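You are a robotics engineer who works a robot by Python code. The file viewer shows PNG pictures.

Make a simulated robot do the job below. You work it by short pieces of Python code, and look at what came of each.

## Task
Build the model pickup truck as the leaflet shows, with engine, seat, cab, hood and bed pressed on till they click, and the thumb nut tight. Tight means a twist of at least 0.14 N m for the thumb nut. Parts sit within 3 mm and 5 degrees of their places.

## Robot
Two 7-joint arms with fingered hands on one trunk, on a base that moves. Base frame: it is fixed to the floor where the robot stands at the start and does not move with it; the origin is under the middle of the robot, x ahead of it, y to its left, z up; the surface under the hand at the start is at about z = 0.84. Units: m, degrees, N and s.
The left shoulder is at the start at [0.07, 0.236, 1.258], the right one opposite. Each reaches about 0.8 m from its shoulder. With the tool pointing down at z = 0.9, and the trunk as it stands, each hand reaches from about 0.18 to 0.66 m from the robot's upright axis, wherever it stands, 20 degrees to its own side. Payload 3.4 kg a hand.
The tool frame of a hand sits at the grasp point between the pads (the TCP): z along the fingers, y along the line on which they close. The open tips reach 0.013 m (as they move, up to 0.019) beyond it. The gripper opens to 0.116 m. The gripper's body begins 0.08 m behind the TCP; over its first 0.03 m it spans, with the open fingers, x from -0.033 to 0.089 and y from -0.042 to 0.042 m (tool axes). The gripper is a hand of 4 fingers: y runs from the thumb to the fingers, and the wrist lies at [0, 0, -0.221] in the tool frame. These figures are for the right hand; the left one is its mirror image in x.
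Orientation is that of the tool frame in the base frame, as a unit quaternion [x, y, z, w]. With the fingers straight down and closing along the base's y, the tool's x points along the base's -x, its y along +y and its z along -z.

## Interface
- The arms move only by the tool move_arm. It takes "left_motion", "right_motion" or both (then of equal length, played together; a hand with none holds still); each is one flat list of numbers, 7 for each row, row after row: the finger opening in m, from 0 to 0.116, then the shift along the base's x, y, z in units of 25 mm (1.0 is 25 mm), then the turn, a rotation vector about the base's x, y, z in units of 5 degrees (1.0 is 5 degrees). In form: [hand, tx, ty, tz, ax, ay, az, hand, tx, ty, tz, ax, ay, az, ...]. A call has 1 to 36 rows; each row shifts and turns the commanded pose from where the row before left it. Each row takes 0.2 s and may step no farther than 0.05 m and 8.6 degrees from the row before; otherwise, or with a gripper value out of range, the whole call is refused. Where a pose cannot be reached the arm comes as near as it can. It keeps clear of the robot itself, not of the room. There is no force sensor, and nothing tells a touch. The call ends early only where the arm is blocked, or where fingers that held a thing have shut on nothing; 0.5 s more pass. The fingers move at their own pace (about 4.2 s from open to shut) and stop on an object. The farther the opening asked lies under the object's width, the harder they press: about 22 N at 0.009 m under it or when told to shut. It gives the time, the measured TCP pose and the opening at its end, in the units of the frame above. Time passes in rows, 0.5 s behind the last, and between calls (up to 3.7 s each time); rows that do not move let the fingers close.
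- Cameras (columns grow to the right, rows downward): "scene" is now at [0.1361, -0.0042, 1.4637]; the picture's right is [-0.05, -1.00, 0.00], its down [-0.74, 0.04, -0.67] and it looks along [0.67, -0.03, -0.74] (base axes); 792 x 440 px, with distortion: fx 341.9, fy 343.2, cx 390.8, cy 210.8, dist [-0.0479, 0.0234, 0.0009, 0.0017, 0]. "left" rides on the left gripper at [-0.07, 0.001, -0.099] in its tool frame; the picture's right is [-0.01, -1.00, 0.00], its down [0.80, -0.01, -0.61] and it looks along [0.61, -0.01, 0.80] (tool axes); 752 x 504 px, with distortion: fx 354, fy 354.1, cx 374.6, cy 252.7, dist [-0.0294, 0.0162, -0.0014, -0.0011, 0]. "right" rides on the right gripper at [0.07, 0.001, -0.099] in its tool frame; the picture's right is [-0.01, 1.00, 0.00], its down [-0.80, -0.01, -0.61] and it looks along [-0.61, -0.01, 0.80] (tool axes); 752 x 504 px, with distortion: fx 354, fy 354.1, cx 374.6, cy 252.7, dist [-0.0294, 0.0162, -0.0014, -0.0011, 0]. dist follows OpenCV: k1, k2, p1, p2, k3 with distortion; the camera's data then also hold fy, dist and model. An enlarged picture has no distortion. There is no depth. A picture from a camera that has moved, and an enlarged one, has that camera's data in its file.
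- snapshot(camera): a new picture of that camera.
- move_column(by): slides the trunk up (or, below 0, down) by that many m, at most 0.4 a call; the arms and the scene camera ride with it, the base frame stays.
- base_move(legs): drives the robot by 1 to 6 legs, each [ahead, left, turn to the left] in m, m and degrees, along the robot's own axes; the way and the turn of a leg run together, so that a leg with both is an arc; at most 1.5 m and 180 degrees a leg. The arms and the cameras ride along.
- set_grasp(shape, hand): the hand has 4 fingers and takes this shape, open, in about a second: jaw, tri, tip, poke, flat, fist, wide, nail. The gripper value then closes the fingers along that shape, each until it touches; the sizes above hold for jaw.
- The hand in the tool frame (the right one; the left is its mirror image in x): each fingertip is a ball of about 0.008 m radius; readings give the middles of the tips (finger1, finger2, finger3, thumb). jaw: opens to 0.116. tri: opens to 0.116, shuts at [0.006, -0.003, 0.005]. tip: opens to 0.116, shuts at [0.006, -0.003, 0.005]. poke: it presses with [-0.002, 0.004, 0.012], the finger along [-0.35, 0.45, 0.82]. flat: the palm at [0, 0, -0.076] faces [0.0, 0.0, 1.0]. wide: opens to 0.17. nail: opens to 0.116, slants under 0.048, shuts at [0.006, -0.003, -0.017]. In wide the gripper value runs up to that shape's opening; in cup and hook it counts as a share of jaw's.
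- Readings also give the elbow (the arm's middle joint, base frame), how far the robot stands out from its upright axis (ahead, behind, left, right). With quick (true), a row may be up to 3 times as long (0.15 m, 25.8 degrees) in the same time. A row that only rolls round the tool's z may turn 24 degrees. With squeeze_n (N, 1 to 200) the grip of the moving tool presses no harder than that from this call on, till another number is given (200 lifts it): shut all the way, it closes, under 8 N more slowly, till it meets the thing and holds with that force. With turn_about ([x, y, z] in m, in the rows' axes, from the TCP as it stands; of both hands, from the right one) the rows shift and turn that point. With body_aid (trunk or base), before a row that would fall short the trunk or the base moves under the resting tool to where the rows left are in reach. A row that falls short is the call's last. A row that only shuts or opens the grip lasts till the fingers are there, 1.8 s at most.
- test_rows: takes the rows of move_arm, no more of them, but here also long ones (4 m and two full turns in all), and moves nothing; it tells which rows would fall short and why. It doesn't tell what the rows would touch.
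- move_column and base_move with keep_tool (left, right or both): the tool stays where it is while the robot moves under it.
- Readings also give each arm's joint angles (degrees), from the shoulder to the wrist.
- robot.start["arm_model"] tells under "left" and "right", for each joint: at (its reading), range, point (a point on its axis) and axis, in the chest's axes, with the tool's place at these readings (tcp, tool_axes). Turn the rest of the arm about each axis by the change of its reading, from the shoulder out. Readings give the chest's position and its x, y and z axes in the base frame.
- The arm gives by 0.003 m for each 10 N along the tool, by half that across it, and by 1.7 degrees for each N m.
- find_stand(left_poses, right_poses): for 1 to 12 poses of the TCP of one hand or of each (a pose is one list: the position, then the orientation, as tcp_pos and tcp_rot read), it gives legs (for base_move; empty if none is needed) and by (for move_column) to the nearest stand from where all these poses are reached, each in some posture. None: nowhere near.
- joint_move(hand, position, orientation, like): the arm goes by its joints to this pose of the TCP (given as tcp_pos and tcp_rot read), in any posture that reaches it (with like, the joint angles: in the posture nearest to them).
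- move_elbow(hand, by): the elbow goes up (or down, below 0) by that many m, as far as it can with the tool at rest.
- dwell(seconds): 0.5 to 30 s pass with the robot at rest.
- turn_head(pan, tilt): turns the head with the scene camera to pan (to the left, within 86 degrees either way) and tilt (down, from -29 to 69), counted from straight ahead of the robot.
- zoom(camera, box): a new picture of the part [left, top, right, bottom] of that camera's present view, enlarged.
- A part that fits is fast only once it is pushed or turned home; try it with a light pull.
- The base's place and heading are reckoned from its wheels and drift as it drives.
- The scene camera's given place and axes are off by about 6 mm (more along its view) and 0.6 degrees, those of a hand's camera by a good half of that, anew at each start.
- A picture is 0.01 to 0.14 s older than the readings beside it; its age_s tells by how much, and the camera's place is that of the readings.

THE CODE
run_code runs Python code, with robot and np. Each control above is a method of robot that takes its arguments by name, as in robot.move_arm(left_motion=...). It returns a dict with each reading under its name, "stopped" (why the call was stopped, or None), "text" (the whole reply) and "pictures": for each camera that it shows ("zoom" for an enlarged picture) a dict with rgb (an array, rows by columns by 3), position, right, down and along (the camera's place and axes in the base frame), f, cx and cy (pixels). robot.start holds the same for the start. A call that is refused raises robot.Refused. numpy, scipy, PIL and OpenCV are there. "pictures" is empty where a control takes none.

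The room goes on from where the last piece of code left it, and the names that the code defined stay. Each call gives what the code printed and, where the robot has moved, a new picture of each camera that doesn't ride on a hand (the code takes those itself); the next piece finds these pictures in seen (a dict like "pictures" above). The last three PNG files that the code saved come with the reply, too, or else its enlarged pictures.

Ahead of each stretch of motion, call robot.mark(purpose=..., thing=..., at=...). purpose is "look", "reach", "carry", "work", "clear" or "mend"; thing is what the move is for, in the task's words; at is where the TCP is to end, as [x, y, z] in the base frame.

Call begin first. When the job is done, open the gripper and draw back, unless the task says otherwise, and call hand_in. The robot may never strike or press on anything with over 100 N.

Request:
begin()

```text
The code runs in /workdir/runs/start0.
time_s: 0.0
left_tcp_pos: [0.4426, 0.1686, 1.1059]
left_tcp_rot: [0.0, 1.0, 0.0, -0.001]
left_gripper_width: 0.1161
left_shape: jaw
left_fingertips: [[-0.0187, 0.0661, 0.0039], [0.0188, 0.0665, 0.0048], [0.0193, -0.0662, 0.0053], [-0.0191, -0.0659, 0.0047]]
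left_joint angles: [98.8, 47.9, -87.7, 108.8, -81.6, 96.4, -28.4]
left_elbow: [0.2729, 0.419, 1.2889]
right_tcp_pos: [0.358, -0.2029, 1.1411]
right_tcp_rot: [0.0, 1.0, 0.0, 0.001]
right_gripper_width: 0.116
right_shape: jaw
right_fingertips: [[0.0186, 0.0659, 0.0061], [-0.019, 0.066, 0.0047], [-0.0191, -0.0664, 0.0052], [0.0189, -0.0659, 0.0053]]
right_joint angles: [-14.6, 138.9, 29.4, 128.0, -47.0, 67.8, 138.7]
right_elbow: [0.1459, -0.4049, 1.4596]
trunk travel left (down, up): [-0.765, 0.175]
robot x, y, heading: [0.0006, 0.003, -0.1]
stands out: [0.539, 0.263, 0.483, 0.479]
chest position: [0.002, -0.0002, 1.259]
chest axes: [[1.0, 0.0, -0.0023], [0.0, 1.0, 0.0], [0.0023, 0.0, 1.0]]
head pan, tilt: [-2.9, 47.9]
at 0 s; pictures: scene
```

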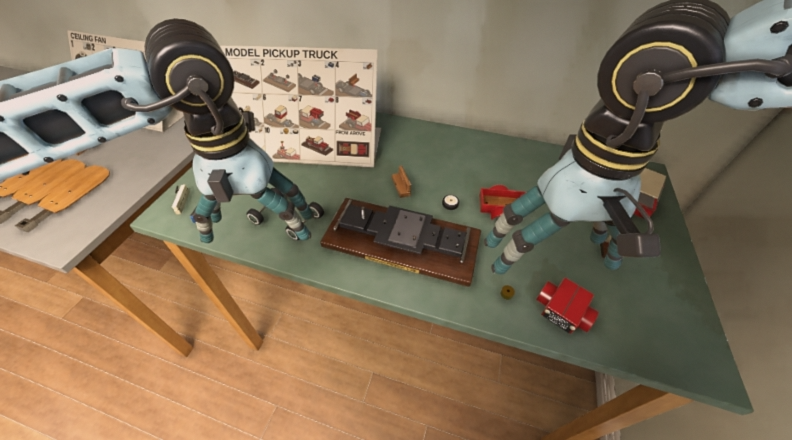

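```python
from PIL import Image
import cv2
def save(p,name):
    Image.fromarray(p['rgb']).save(name)
r=robot.zoom(camera='scene',box=[215,40,385,175])
save(r['pictures']['zoom'],'z1.png')
print(r['text'])
print({k:v for k,v in r['pictures']['zoom'].items() if k!='rgb'}, r['pictures']['zoom']['rgb'].shape)
for c in ['left','right']:
    r=robot.snapshot(camera=c); save(r['pictures'][c],c+'.png')
    print({k:v for k,v in r['pictures'][c].items() if k!='rgb'})
print(robot.start['arm_model'])
```

```text
3.18 times; it has an f, cx and cy of its own
{'position': array([ 0.1361, -0.0042,  1.4637]), 'right': array([-4.970e-02, -9.988e-01,  1.000e-04]), 'down': array([-0.7431,  0.037 , -0.6682]), 'along': array([ 0.6673, -0.0333, -0.744 ]), 'f': 1088.1, 'cx': 691.7, 'cy': 554.1, 'age_s': 0.112} (441, 792, 3)
{'position': array([0.5133, 0.1685, 1.205 ]), 'right': array([ 0.0113, -0.9999,  0.    ]), 'down': array([-0.7945, -0.0089,  0.6071]), 'along': array([-0.6071, -0.0069, -0.7946]), 'f': 354.0, 'cx': 374.6, 'cy': 252.7, 'fy': 354.1, 'dist': array([-0.0294,  0.0162, -0.0014, -0.0011,  0.    ]), 'model': 'radial', 'age_s': 0.109}
{'position': array([ 0.2885, -0.2015,  1.2404]), 'right': array([ 9.8e-03,  1.0e+00, -8.0e-04]), 'down': array([ 0.7957, -0.0073,  0.6056]), 'along': array([ 0.6056, -0.0065, -0.7957]), 'f': 354.0, 'cx': 374.6, 'cy': 252.7, 'fy': 354.1, 'dist': array([-0.0294,  0.0162, -0.0014, -0.0011,  0.    ]), 'model': 'radial', 'age_s': 0.088}
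{'left': {'at': [98.82, 47.88, -87.7, 108.83, -81.56, 96.39, -28.41], 'range': [[-66.0, 170.0], [-23.0, 147.0], [-147.0, 147.0], [2.0, 144.0], [-164.0, 164.0], [-115.0, 115.0], [-172.0, 172.0]], 'point': [[0.067, 0.1692, 0.0002], [0.067, 0.2361, 0.0002], [0.1214, 0.297, 0.0088], [0.269, 0.4198, 0.0332], [0.3397, 0.3489, 0.0485], [0.4374, 0.1686, 0.0718], [0.4376, 0.1686, 0.0168]], 'axis': [[0.0, -1.0, 0.0], [-0.1557, 0.0, 0.9878], [-0.6625, -0.7418, -0.1044], [0.185, -0.0269, -0.9824], [-0.4732, 0.8737, -0.113], [0.8791, 0.4766, 0.0031], [-0.0035, 0.0001, 1.0]], 'slides': [False, False, False, False, False, False, False], 'tcp': [0.4382, 0.1685, -0.1496], 'tool_axes': [[-1.0, -0.001, -0.0035], [-0.001, 1.0, -0.0001], [0.0035, -0.0001, -1.0]]}, 'right': {'at': [-14.6, 138.92, 29.38, 127.97, -47.04, 67.8, 138.68], 'range': [[-66.0, 170.0], [-23.0, 147.0], [-147.0, 147.0], [2.0, 144.0], [-164.0, 164.0], [-115.0, 115.0], [-172.0, 172.0]], 'point': [[0.067, -0.1691, 0.0003], [0.067, -0.236, 0.0003], [0.0825, -0.29, 0.0601], [0.1451, -0.4052, 0.2026], [0.2251, -0.3459, 0.1844], [0.3516, -0.2023, 0.1071], [0.3518, -0.2023, 0.0521]], 'axis': [[0.0, -1.0, 0.0], [-0.9683, 0.0, 0.2499], [0.1883, -0.6571, 0.7299], [-0.3319, 0.6569, 0.677], [0.6128, 0.6958, -0.3746], [-0.751, 0.6603, -0.0023], [0.004, 0.0012, -1.0]], 'slides': [False, False, False, False, False, False, False], 'tcp': [0.3525, -0.2021, -0.1144], 'tool_axes': [[-1.0, -0.0001, -0.004], [-0.0001, 1.0, 0.0012], [0.004, 0.0012, -1.0]]}}
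at 0 s; pictures: z1.png, left.png, right.png
```

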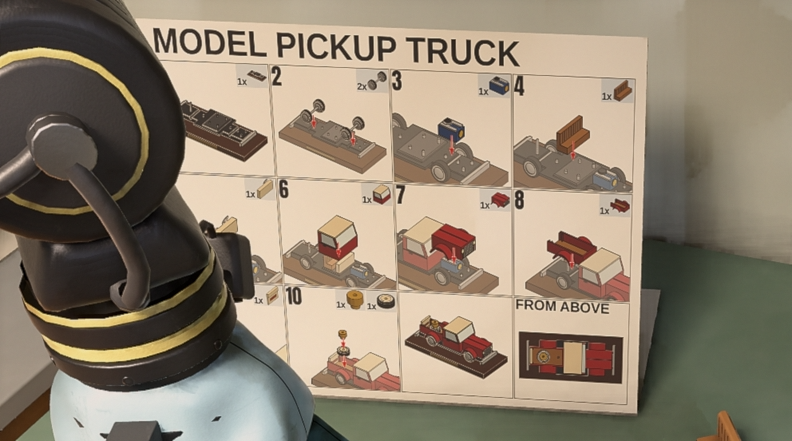

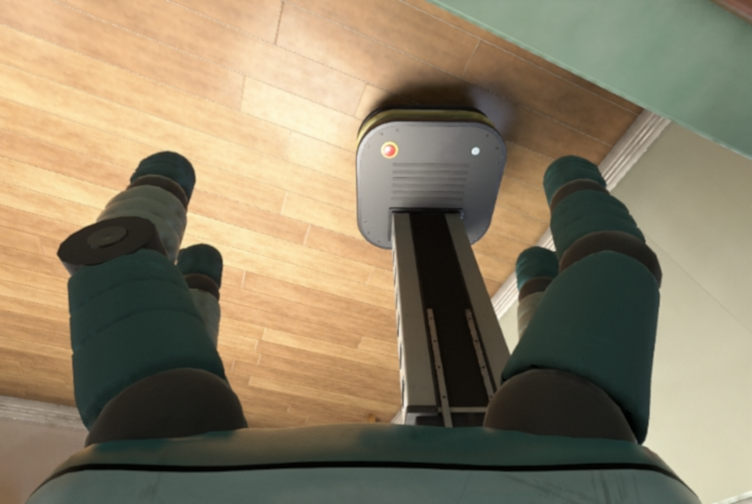

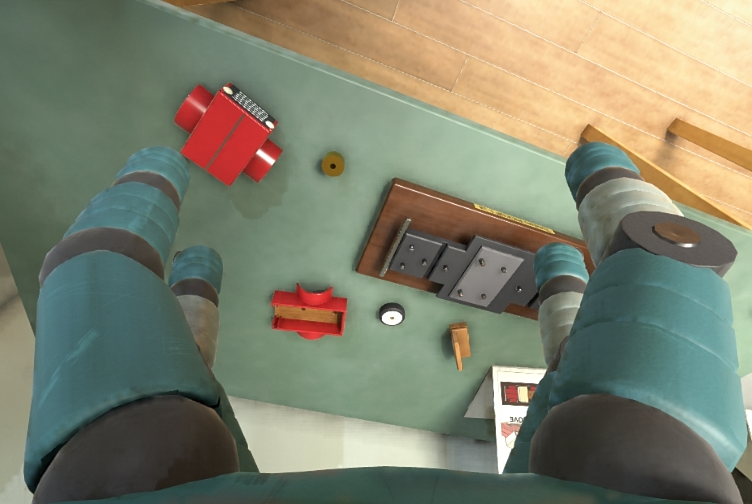

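```python
def Z(cam,box,name):
    r=robot.zoom(camera=cam,box=box)
    p=r['pictures']['zoom']; save(p,name); return p
Z('scene',[250,52,316,98],'z1.png')
Z('scene',[312,52,378,98],'z2.png')
Z('scene',[255,92,321,132],'z3.png')
```

```text
at 0 s; pictures: z1.png, z2.png, z3.png
```

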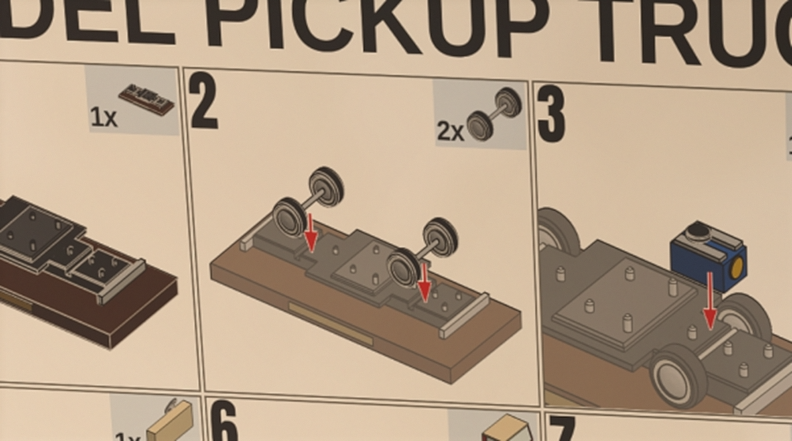

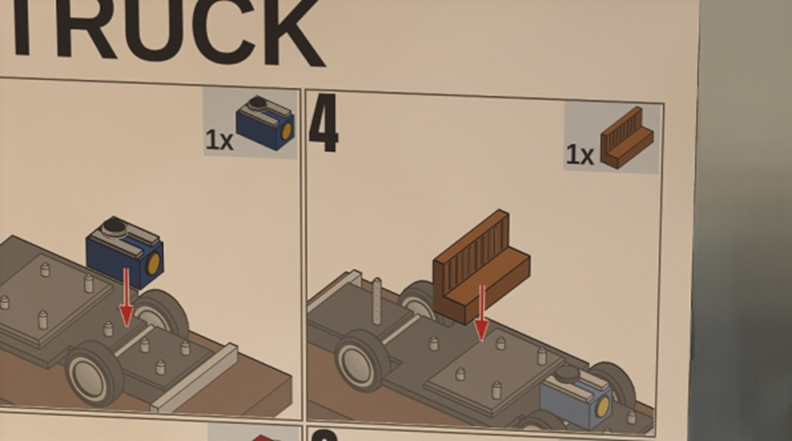

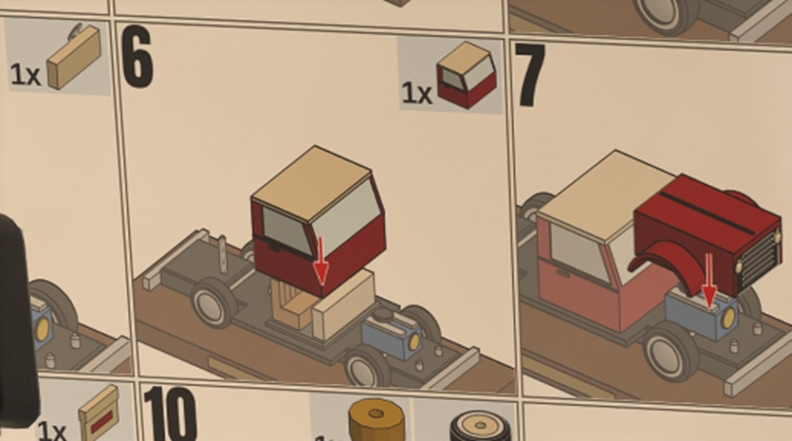

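```python
Z('scene',[310,92,376,132],'z1.png')
Z('scene',[260,125,326,165],'z2.png')
Z('scene',[312,128,378,168],'z3.png')
```

```text
at 0 s; pictures: z1.png, z2.png, z3.png
```

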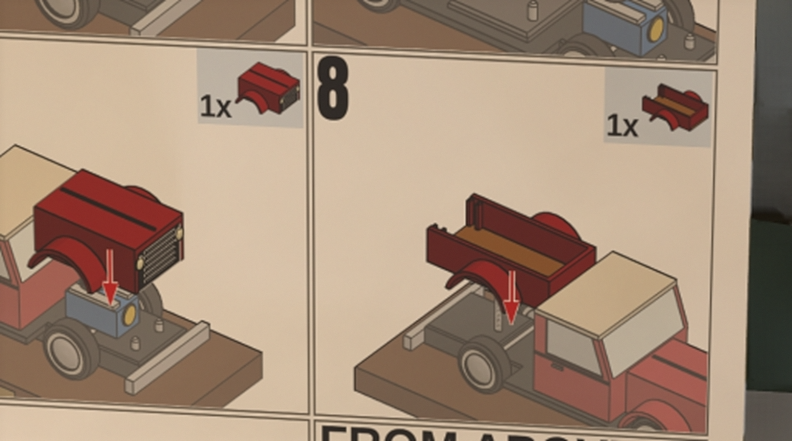

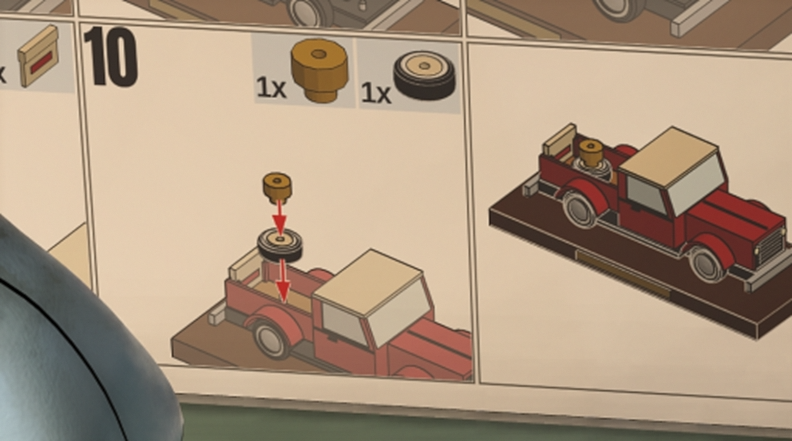

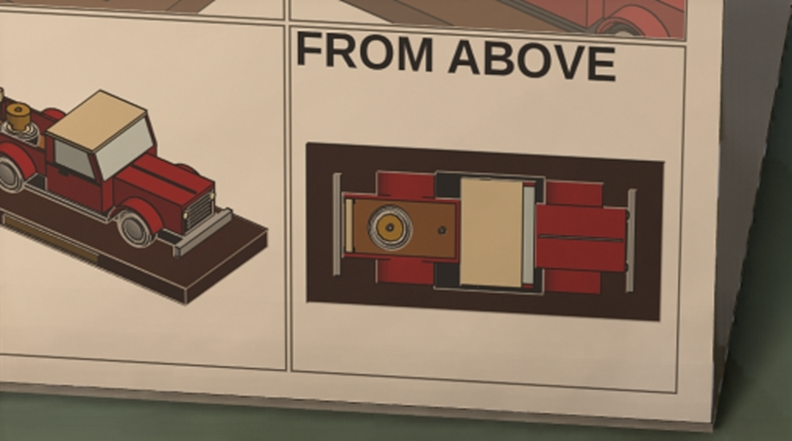

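```python
Z('scene',[310,185,486,290],'z1.png')
Z('scene',[160,160,336,260],'z2.png')
Z('scene',[470,150,690,350],'z3.png')
```

```text
at 0 s; pictures: z1.png, z2.png, z3.png
```

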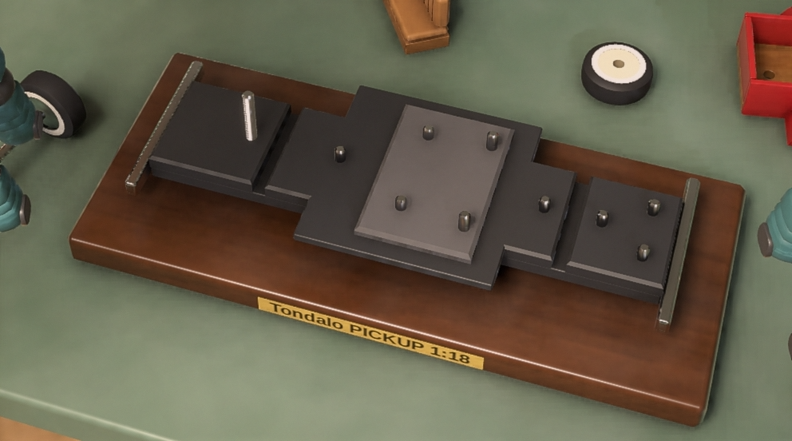

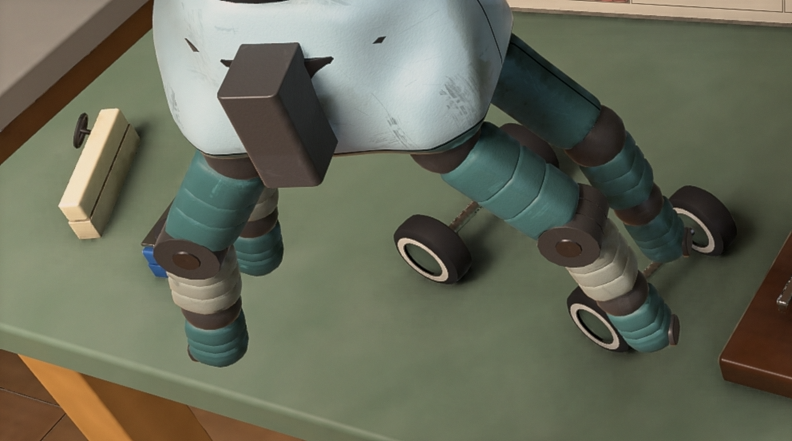

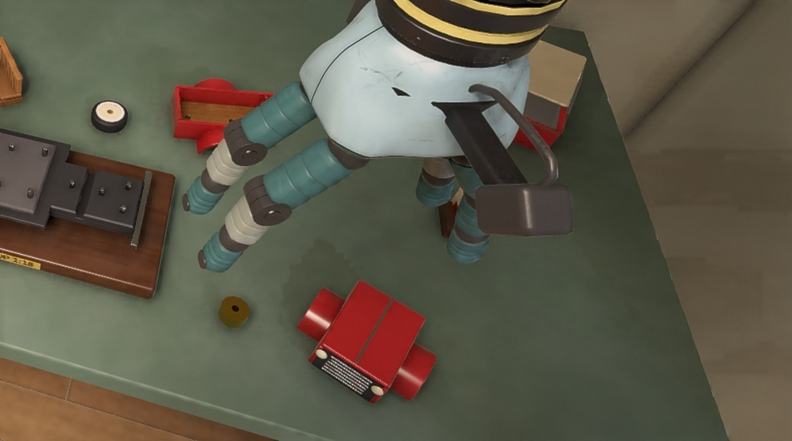

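```python
from scipy.spatial.transform import Rotation as Rot
import pickle, os
def camR(p):
    R=np.array([p['right'],p['down'],p['along']]).T
    u,s,vt=np.linalg.svd(R); return u@vt
def camK(p):
    return np.array([[p['f'],0,p['cx']],[0,p.get('fy',p['f']),p['cy']],[0,0,1.]])
def ray(p,uv):
    d=p.get('dist',None)
    xy=cv2.undistortPoints(np.array([[uv]],float),camK(p),None if d is None else np.array(d,float))[0,0]
    v=camR(p)@np.array([xy[0],xy[1],1.]); return np.array(p['position'],float),v/np.linalg.norm(v)
def onz(p,uv,z):
    o,v=ray(p,uv); return o+v*(z-o[2])/v[2]
def proj(p,X):
    X=np.atleast_2d(X).astype(float); Xc=(X-p['position'])@camR(p)
    d=p.get('dist',None)
    uv,_=cv2.projectPoints(Xc,np.zeros(3),np.zeros(3),camK(p),np.zeros(5) if d is None else np.array(d,float))
    return uv[:,0,:]
def tri(obs):
    A=np.zeros((3,3));b=np.zeros(3)
    for p,uv in obs:
        o,v=ray(p,uv);M=np.eye(3)-np.outer(v,v);A+=M;b+=M@o
    X=np.linalg.solve(A,b)
    return X,[float(np.linalg.norm(np.cross(X-ray(p,uv)[0],ray(p,uv)[1]))) for p,uv in obs]
np.set_printoptions(precision=4,suppress=True)
S0=robot.start['pictures']['scene']
print(robot.start.keys())
for n,uv in dict(dash=(180,205),engine=(197,215),axA_near=(256,218),axB_near=(294,236),axB_far=(316,212),standNL=(321,245),standNR=(471,286),standFR=(479,232),standFL=(347,200),seat=(403,190),spare=(451,204),bed=(505,208),nut=(507,294),hood=(568,312),cab=(645,205),tail=(605,250),tabNL=(131,226),tabNR=(752,411),tabFR=(668,165),leafR=(374,167)).items():
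    print(n,onz(S0,uv,0.84))
s_ch=Z('scene',[325,195,478,280],'z1.png')
r_ch=Z('right',[350,170,560,330],'z2.png')
r_bed=Z('right',[260,270,480,390],'z3.png')
R0=robot.snapshot(camera='right')['pictures']['right']
```

```text
dict_keys(['stopped', 'text', 'time_s', 'left_tcp_pos', 'left_tcp_rot', 'left_gripper_width', 'left_shape', 'left_fingertips', 'left_joint angles', 'left_elbow', 'right_tcp_pos', 'right_tcp_rot', 'right_gripper_width', 'right_shape', 'right_fingertips', 'right_joint angles', 'right_elbow', 'trunk travel left (down, up)', 'robot x, y, heading', 'stands out', 'chest position', 'chest axes', 'head pan, tilt', 'pictures', 'arm_model'])
dash [0.7422 0.5012 0.84  ]
engine [0.7058 0.4458 0.84  ]
axA_near [0.6886 0.296  0.84  ]
axB_near [0.6289 0.1953 0.84  ]
axB_far [0.7007 0.1513 0.84  ]
standNL [0.6002 0.1304 0.84  ]
standNR [ 0.4808 -0.1863  0.84  ]
standFR [ 0.6194 -0.2338  0.84  ]
standFL [0.7375 0.0766 0.84  ]
seat [ 0.7661 -0.0673  0.84  ]
spare [ 0.7108 -0.1834  0.84  ]
bed [ 0.6909 -0.3153  0.84  ]
nut [ 0.4588 -0.2556  0.84  ]
hood [ 0.4137 -0.365   0.84  ]
cab [ 0.6838 -0.676   0.84  ]
tail [ 0.5539 -0.5075  0.84  ]
tabNL [0.6783 0.5972 0.84  ]
tabNR [ 0.2321 -0.5957  0.84  ]
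tabFR [ 0.8318 -0.829   0.84  ]
leafR [0.8603 0.0064 0.84  ]
at 0 s; pictures: z1.png, z2.png, z3.png
```

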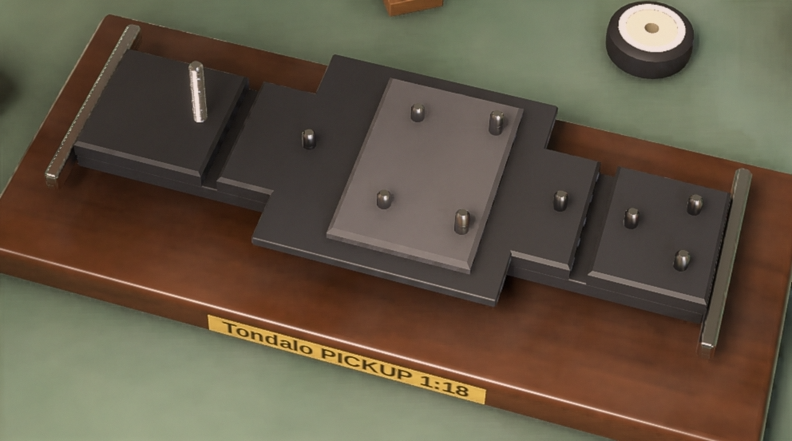

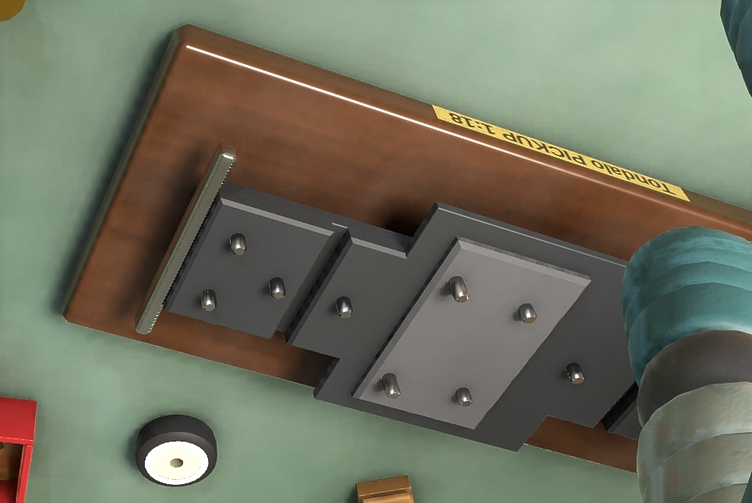

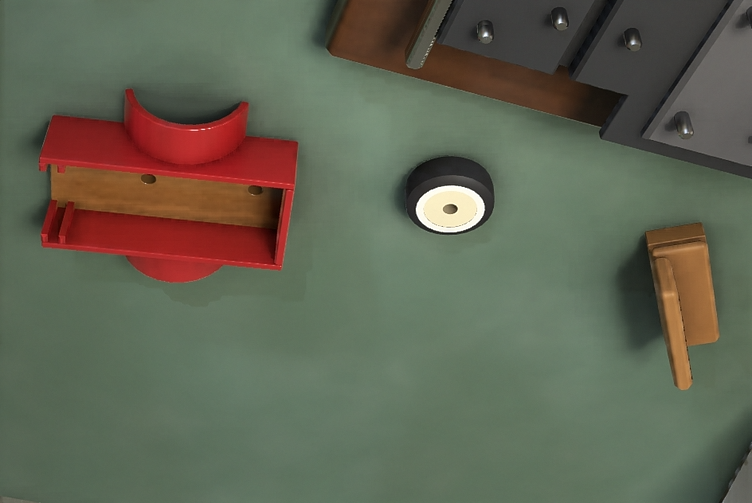

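```python
pairs=dict(hoodN=((683,253),(237,247)),hoodF=((696,198),(208,303)),engF=((632,211),(278,291)),engR=((561,193),(345,311)),dashN=((461,212),(461,296)),dashF=((497,114),(393,392)),seatN=((383,194),(529,316)),seatF=((417,107),(465,400)),bed=((307,132),(576,377)),
 flNL=((333,230),(586,281)),flNR=((468,260),(461,244)),flFR=((515,109),(361,399)),flFL=((392,80),(473,429)),plNR=((497,298),(437,204)),plFR=((558,105),(314,398)),plFL=((333,55),(517,451)),spare=((651,28),(177,463)))
for k,(a,b) in pairs.items():
    X,e=tri([(s_ch,a),(r_ch,b)]); print(k,X,np.round(e,4))
r_hood0=Z('right',[160,75,350,195],'z1.png')
s_hood0=Z('scene',[490,268,622,341],'z2.png')
s_seat0=Z('scene',[385,160,530,230],'z3.png')
```

```text
hoodN [ 0.5438 -0.16    0.8993] [0.001 0.001]
hoodF [ 0.5712 -0.1702  0.8994] [0.0007 0.0007]
engF [ 0.5646 -0.1429  0.9006] [0.001 0.001]
engR [ 0.5746 -0.1154  0.9014] [0.001 0.001]
dashN [ 0.5613 -0.0731  0.9087] [0.001 0.001]
dashF [ 0.6112 -0.0927  0.9097] [0.0008 0.0008]
seatN [ 0.5745 -0.043   0.9054] [0.001 0.001]
seatF [ 0.6203 -0.0603  0.9055] [0.0008 0.0008]
bed [ 0.6127 -0.0137  0.9005] [0.0011 0.0011]
flNL [ 0.5607 -0.0223  0.9008] [0.0011 0.0011]
flNR [ 0.5425 -0.0745  0.9011] [0.0016 0.0016]
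flFR [ 0.6237 -0.1026  0.8996] [0.0003 0.0003]
flFL [ 0.642  -0.0515  0.9002] [0.0001 0.0001]
plNR [ 0.5278 -0.0848  0.8955] [0.0017 0.0017]
plFR [ 0.628  -0.1218  0.8953] [0.0003 0.0003]
plFL [ 0.6617 -0.027   0.8956] [0.0002 0.0002]
spare [ 0.7011 -0.1785  0.8647] [0.0005 0.0005]
at 0 s; pictures: z1.png, z2.png, z3.png
```

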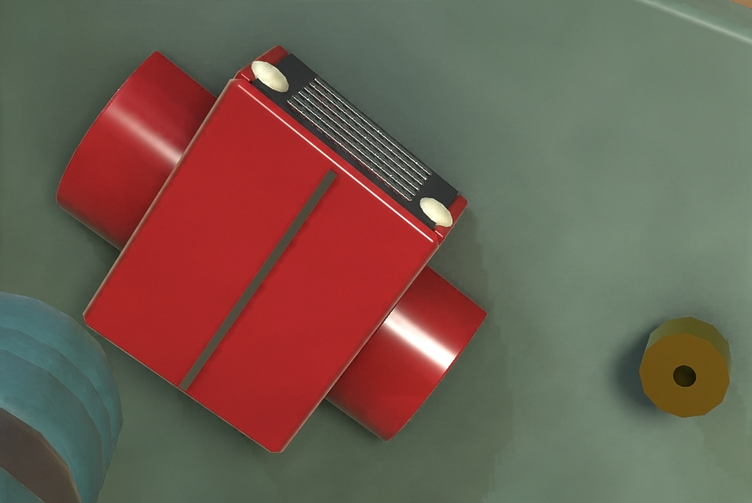

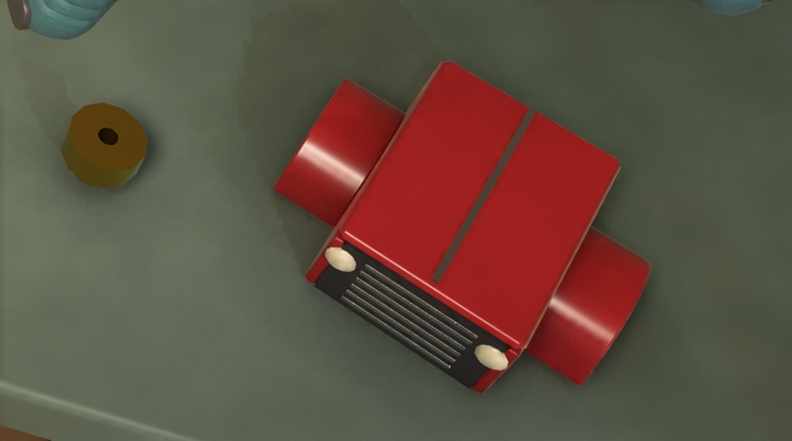

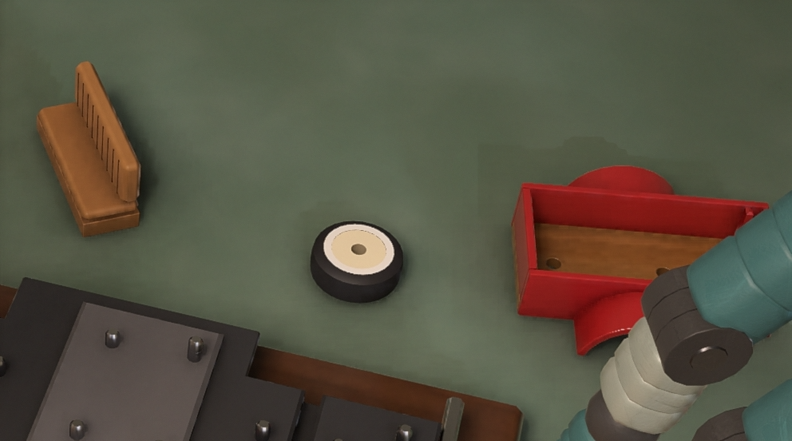

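```python
th=np.radians(-20.3)
n_=np.array([np.cos(th),np.sin(th)]);t_=np.array([-np.sin(th),np.cos(th)])
def leg_to(cur,n,t,head=-20.3):
    D=n*n_+t*t_-np.array(cur[:2]); dth=np.radians(head-cur[2]); a=np.radians(cur[2])+dth/2
    s=np.sinc(dth/2/np.pi)
    d=np.array([[np.cos(a),np.sin(a)],[-np.sin(a),np.cos(a)]])@D/s
    return [float(d[0]),float(d[1]),float(np.degrees(dth))]
def W(n,t,z): return np.array([*(n*n_+t*t_),z])
def NT(p): return np.array([p[:2]@n_,p[:2]@t_,p[2]])
leaf0={}
for k,b in dict(a=[225,50,357,123],b=[255,95,387,168],c=[255,50,387,123]).items():
    leaf0[k]=robot.zoom(camera='scene',box=b)['pictures']['zoom']
leg=leg_to(robot.start['robot x, y, heading'],0.17,0.20);print(leg)
robot.mark(purpose='reach',thing='axle',at=W(0.17+0.4426,0.2+0.1686,1.106).tolist())
st=robot.base_move(legs=[leg]);print(st['text'])
```

```text
[0.2034315597711128, 0.1648820539174805, -20.2]
time_s: 2.3
left_tcp_pos: [0.7071, 0.1338, 1.1065]
left_tcp_rot: [0.174, 0.985, 0.0, -0.001]
left_gripper_width: 0.1161
left_shape: jaw
left_fingertips: [[-0.0187, 0.0661, 0.0039], [0.0188, 0.0665, 0.0048], [0.0193, -0.0662, 0.0053], [-0.0191, -0.0659, 0.0047]]
left_joint angles: [98.8, 47.8, -87.7, 108.7, -81.5, 96.4, -28.5]
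left_elbow: [0.6297, 0.4267, 1.291]
right_tcp_pos: [0.5, -0.1853, 1.1406]
right_tcp_rot: [0.173, 0.985, 0.0, -0.002]
right_gripper_width: 0.116
right_shape: jaw
right_fingertips: [[0.0186, 0.0659, 0.0061], [-0.019, 0.066, 0.0047], [-0.0191, -0.0664, 0.0052], [0.0189, -0.0659, 0.0053]]
right_joint angles: [-14.8, 139.0, 29.4, 127.8, -47.0, 67.8, 138.6]
right_elbow: [0.234, -0.3075, 1.4591]
trunk travel left (down, up): [-0.765, 0.175]
robot x, y, heading: [0.231, 0.1259, -19.8]
stands out: [0.541, 0.263, 0.484, 0.478]
chest position: [0.2356, 0.1252, 1.2582]
chest axes: [[0.9401, -0.3409, -0.0036], [0.3409, 0.9401, -0.0005], [0.0035, -0.0007, 1.0]]
head pan, tilt: [-2.8, 47.9]
at 2 s; pictures: scene, 021_zoom.png, 022_zoom.png, 023_zoom.png
```

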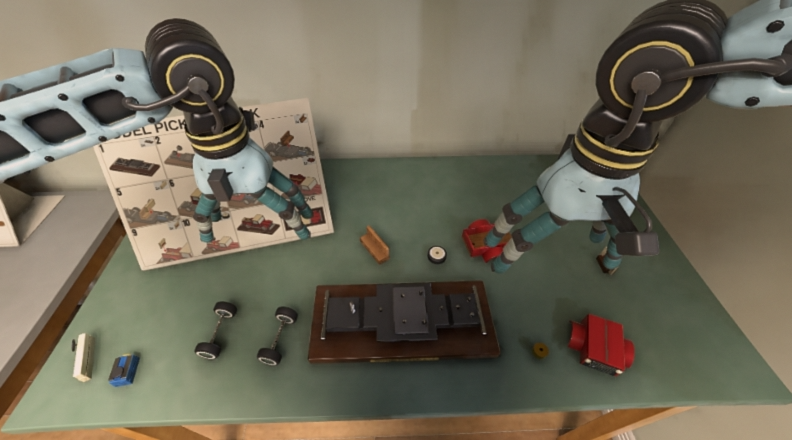

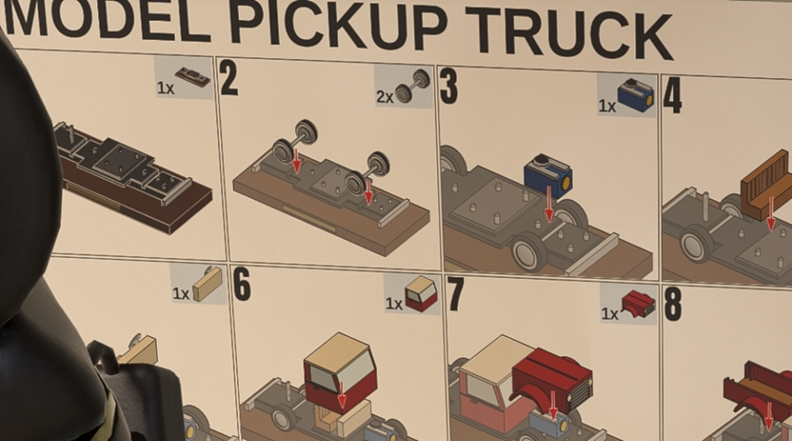

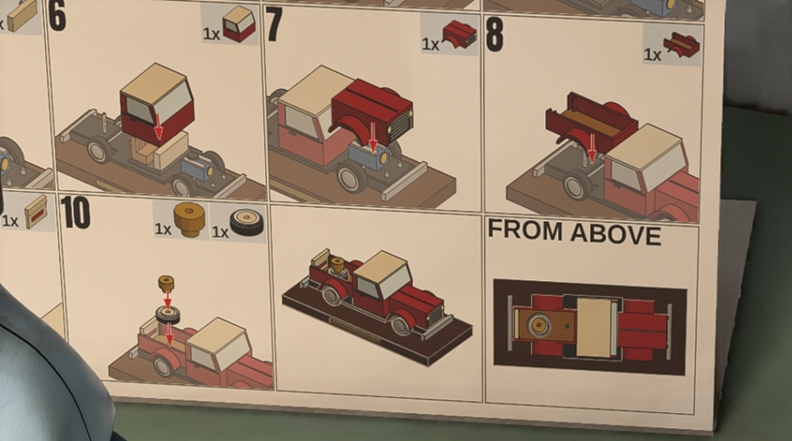

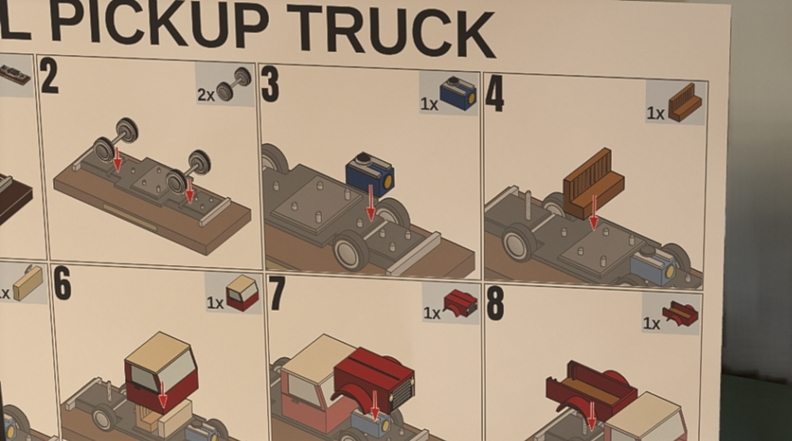

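```python
S1=seen['scene']
leaf5=Z('scene',[110,175,200,232],'z1.png')
leaf9=Z('scene',[122,218,212,272],'z2.png')
s_de=Z('scene',[45,322,177,395],'z3.png')
```

```text
at 2 s; pictures: z1.png, z2.png, z3.png
```

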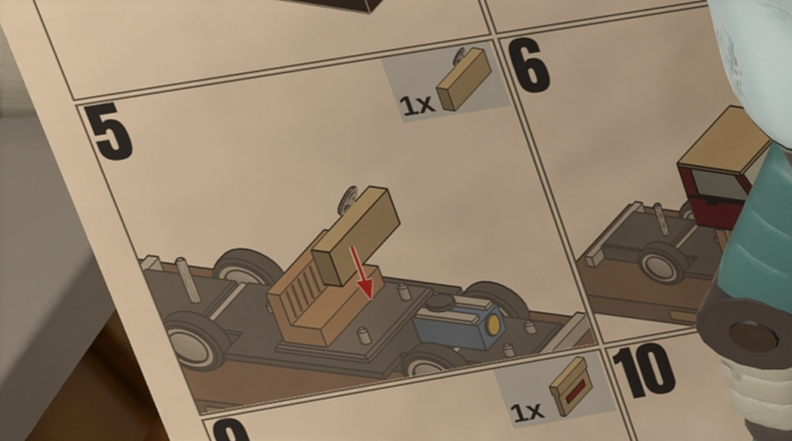

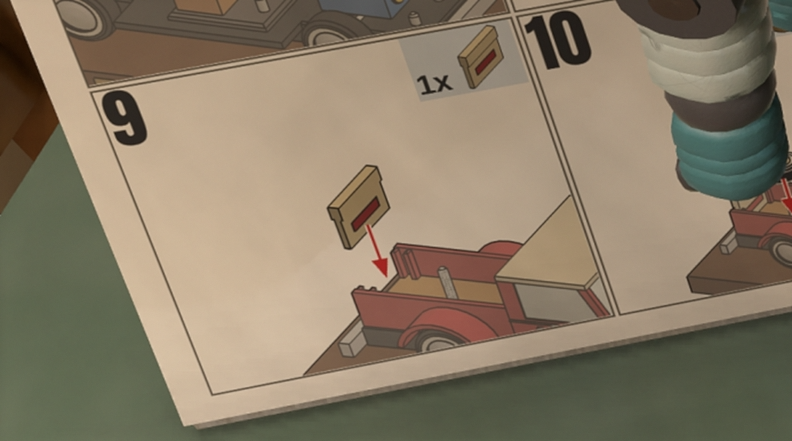

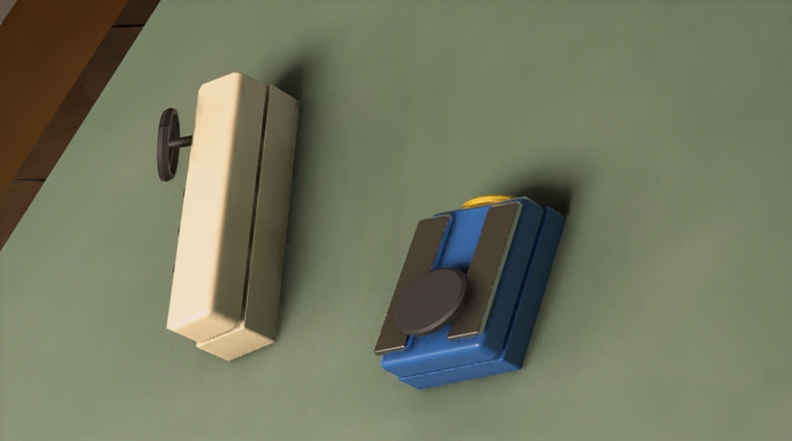

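```python
s_ax=Z('scene',[180,296,312,369],'z1.png')
s_ch1=Z('scene',[315,270,495,370],'z2.png')
L1=robot.snapshot(camera='left')['pictures']['left'];save(L1,'z3.png')
```

```text
at 2 s; pictures: z1.png, z2.png, z3.png
```

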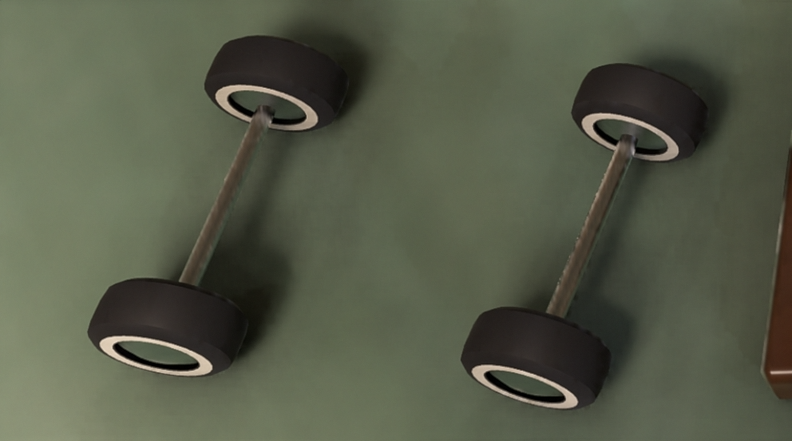

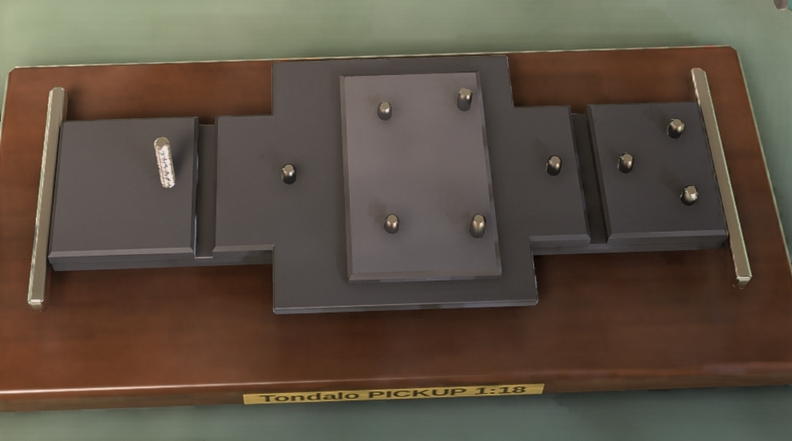

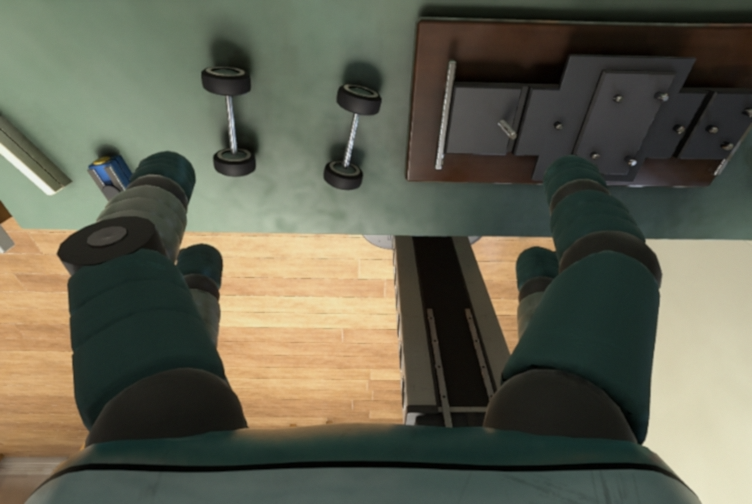

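```python
l_ax=Z('left',[185,55,395,195],'z1.png')
l_ch1=Z('left',[425,50,625,184],'z2.png')
l_ch2=Z('left',[552,50,752,184],'z3.png')
```

```text
at 2 s; pictures: z1.png, z2.png, z3.png
```

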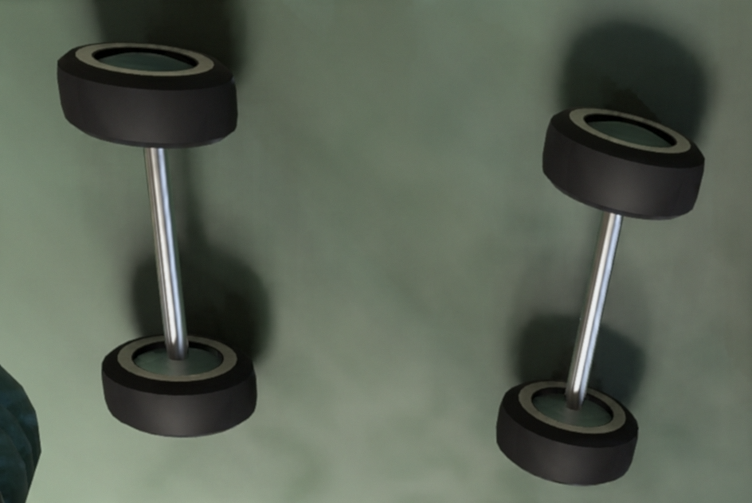

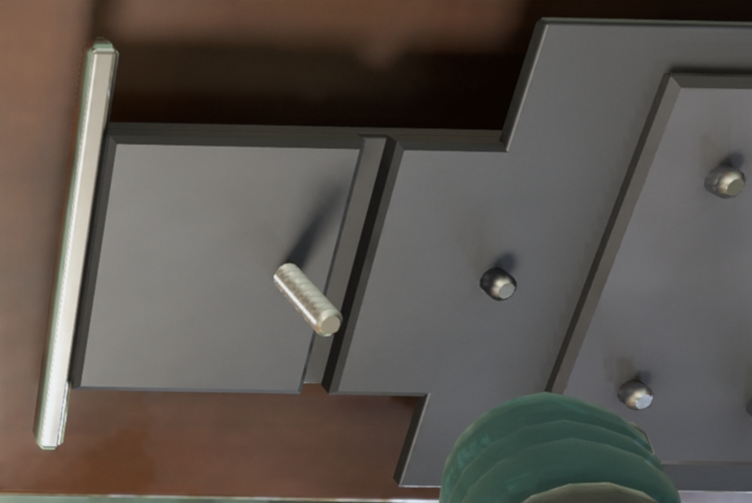

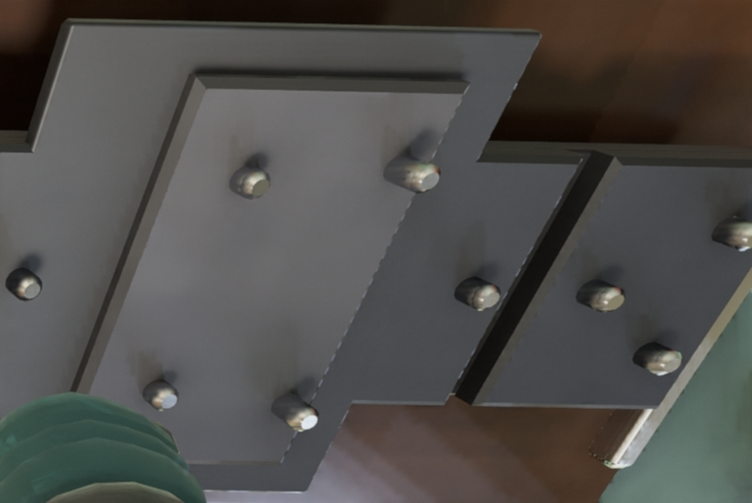

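```python
sc1=dict(screw=(161,142),bed=(289,169),seatF=(384,105),seatN=(392,219),dashF=(466,91),dashN=(480,218),engR=(556,160),engF=(627,157),hoodF=(679,122),hoodN=(692,190))
lc1=dict(screw=(330,324))
lc2=dict(bed=(30,290),seatF=(259,187),seatN=(168,401),dashF=(430,180),dashN=(308,421),engR=(490,299),engF=(614,301),hoodN=(672,364))
for k in sc1:
    o=[(s_ch1,sc1[k])]+([(l_ch1,lc1[k])] if k in lc1 else [])+([(l_ch2,lc2[k])] if k in lc2 else [])
    if len(o)>1:
        X,e=tri(o);print(k,NT(X),np.round(e,4))
for k,a,b in [('plFL',(273,63),(68,22)),('plFR',(507,56),(540,32)),('flFL',(345,77),(206,88)),('flFR',(475,73),(461,94)),('flNR',(496,269),(283,461))]:
    X,e=tri([(s_ch1,a),(l_ch2,b)]);print(k,NT(X),np.round(e,4))
for z in [0.855,0.86,0.865]:
    print(z)
    for k,p,uv in [('A near out',s_ax,(155,355)),('A near in',l_ax,(177,358)),('A far in',s_ax,(266,107)),('A far out',l_ax,(145,59)),('B near out',s_ax,(524,386)),('B near in',l_ax,(572,407)),('B far in',s_ax,(630,136)),('B far out',l_ax,(630,130))]:
        print(k,NT(onz(p,uv,z)))
robot.mark(purpose='reach',thing='axle',at=W(0.55,0.39,0.86).tolist())
st=robot.set_grasp(shape='tip',hand='left');print(st['text'])
save(robot.snapshot(camera='left')['pictures']['left'],'z1.png')
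```

```text
screw [0.5912 0.2542 0.9134] [0.0013 0.0013]
bed [0.5907 0.2035 0.886 ] [0.0013 0.0013]
seatF [0.6158 0.1622 0.8906] [0.001 0.001]
seatN [0.5653 0.1624 0.8906] [0.0011 0.0011]
dashF [0.6188 0.1272 0.8943] [0.0011 0.0011]
dashN [0.5623 0.1277 0.8944] [0.0013 0.0013]
engR [0.5902 0.0919 0.8858] [0.0009 0.0009]
engF [0.5902 0.062  0.886 ] [0.0008 0.0008]
hoodN [0.5748 0.0377 0.8856] [0.0007 0.0007]
plFL [0.6459 0.2096 0.8761] [0.0015 0.0015]
plFR [0.6455 0.1047 0.8758] [0.0009 0.0009]
flFL [0.6343 0.1779 0.8825] [0.0011 0.0011]
flFR [0.6339 0.1208 0.8825] [0.0008 0.0008]
flNR [0.5464 0.1216 0.8837] [0.0004 0.0004]
0.855
A near out [0.5305 0.5132 0.855 ]
A near in [0.5464 0.5135 0.855 ]
A far in [0.6081 0.5026 0.855 ]
A far out [0.6242 0.5039 0.855 ]
B near out [0.5169 0.4017 0.855 ]
B near in [0.5334 0.4006 0.855 ]
B far in [0.5932 0.3832 0.855 ]
B far out [0.6097 0.383  0.855 ]
0.86
A near out [0.5287 0.5106 0.86  ]
A near in [0.5485 0.5115 0.86  ]
A far in [0.6057 0.5001 0.86  ]
A far out [0.6251 0.502  0.86  ]
B near out [0.5152 0.4    0.86  ]
B near in [0.5356 0.4002 0.86  ]
B far in [0.5908 0.3817 0.86  ]
B far out [0.6109 0.3829 0.86  ]
0.865
A near out [0.5269 0.508  0.865 ]
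A near in [0.5506 0.5094 0.865 ]
A far in [0.6032 0.4976 0.865 ]
A far out [0.6261 0.5001 0.865 ]
B near out [0.5135 0.3983 0.865 ]
B near in [0.5379 0.3998 0.865 ]
B far in [0.5885 0.3801 0.865 ]
B far out [0.612  0.3827 0.865 ]
time_s: 3.2
left_tcp_pos: [0.7049, 0.1338, 1.1064]
left_tcp_rot: [0.174, 0.985, 0.0, 0.0]
left_gripper_width: 0.1161
left_shape: tip
left_fingertips: [[-0.0187, 0.0661, 0.0039], [0.0188, 0.0665, 0.0048], [0.0193, -0.0662, 0.0053], [-0.0191, -0.0659, 0.0047]]
left_joint angles: [98.8, 47.9, -87.7, 108.8, -81.5, 96.4, -28.4]
left_elbow: [0.6297, 0.4267, 1.291]
right_tcp_pos: [0.4992, -0.1845, 1.1414]
right_tcp_rot: [0.173, 0.985, 0.001, -0.001]
right_gripper_width: 0.116
right_shape: jaw
right_fingertips: [[0.0186, 0.0659, 0.0061], [-0.019, 0.066, 0.0047], [-0.0191, -0.0664, 0.0052], [0.0189, -0.0659, 0.0053]]
right_joint angles: [-14.6, 138.9, 29.4, 127.9, -47.0, 67.8, 138.6]
right_elbow: [0.234, -0.3075, 1.4591]
trunk travel left (down, up): [-0.765, 0.175]
robot x, y, heading: [0.231, 0.1259, -19.8]
stands out: [0.539, 0.263, 0.483, 0.479]
chest position: [0.2348, 0.1251, 1.2578]
chest axes: [[0.9401, -0.341, -0.0022], [0.341, 0.9401, 0.0001], [0.002, -0.0008, 1.0]]
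head pan, tilt: [-2.9, 47.9]
at 3 s; pictures: scene, z1.png
```

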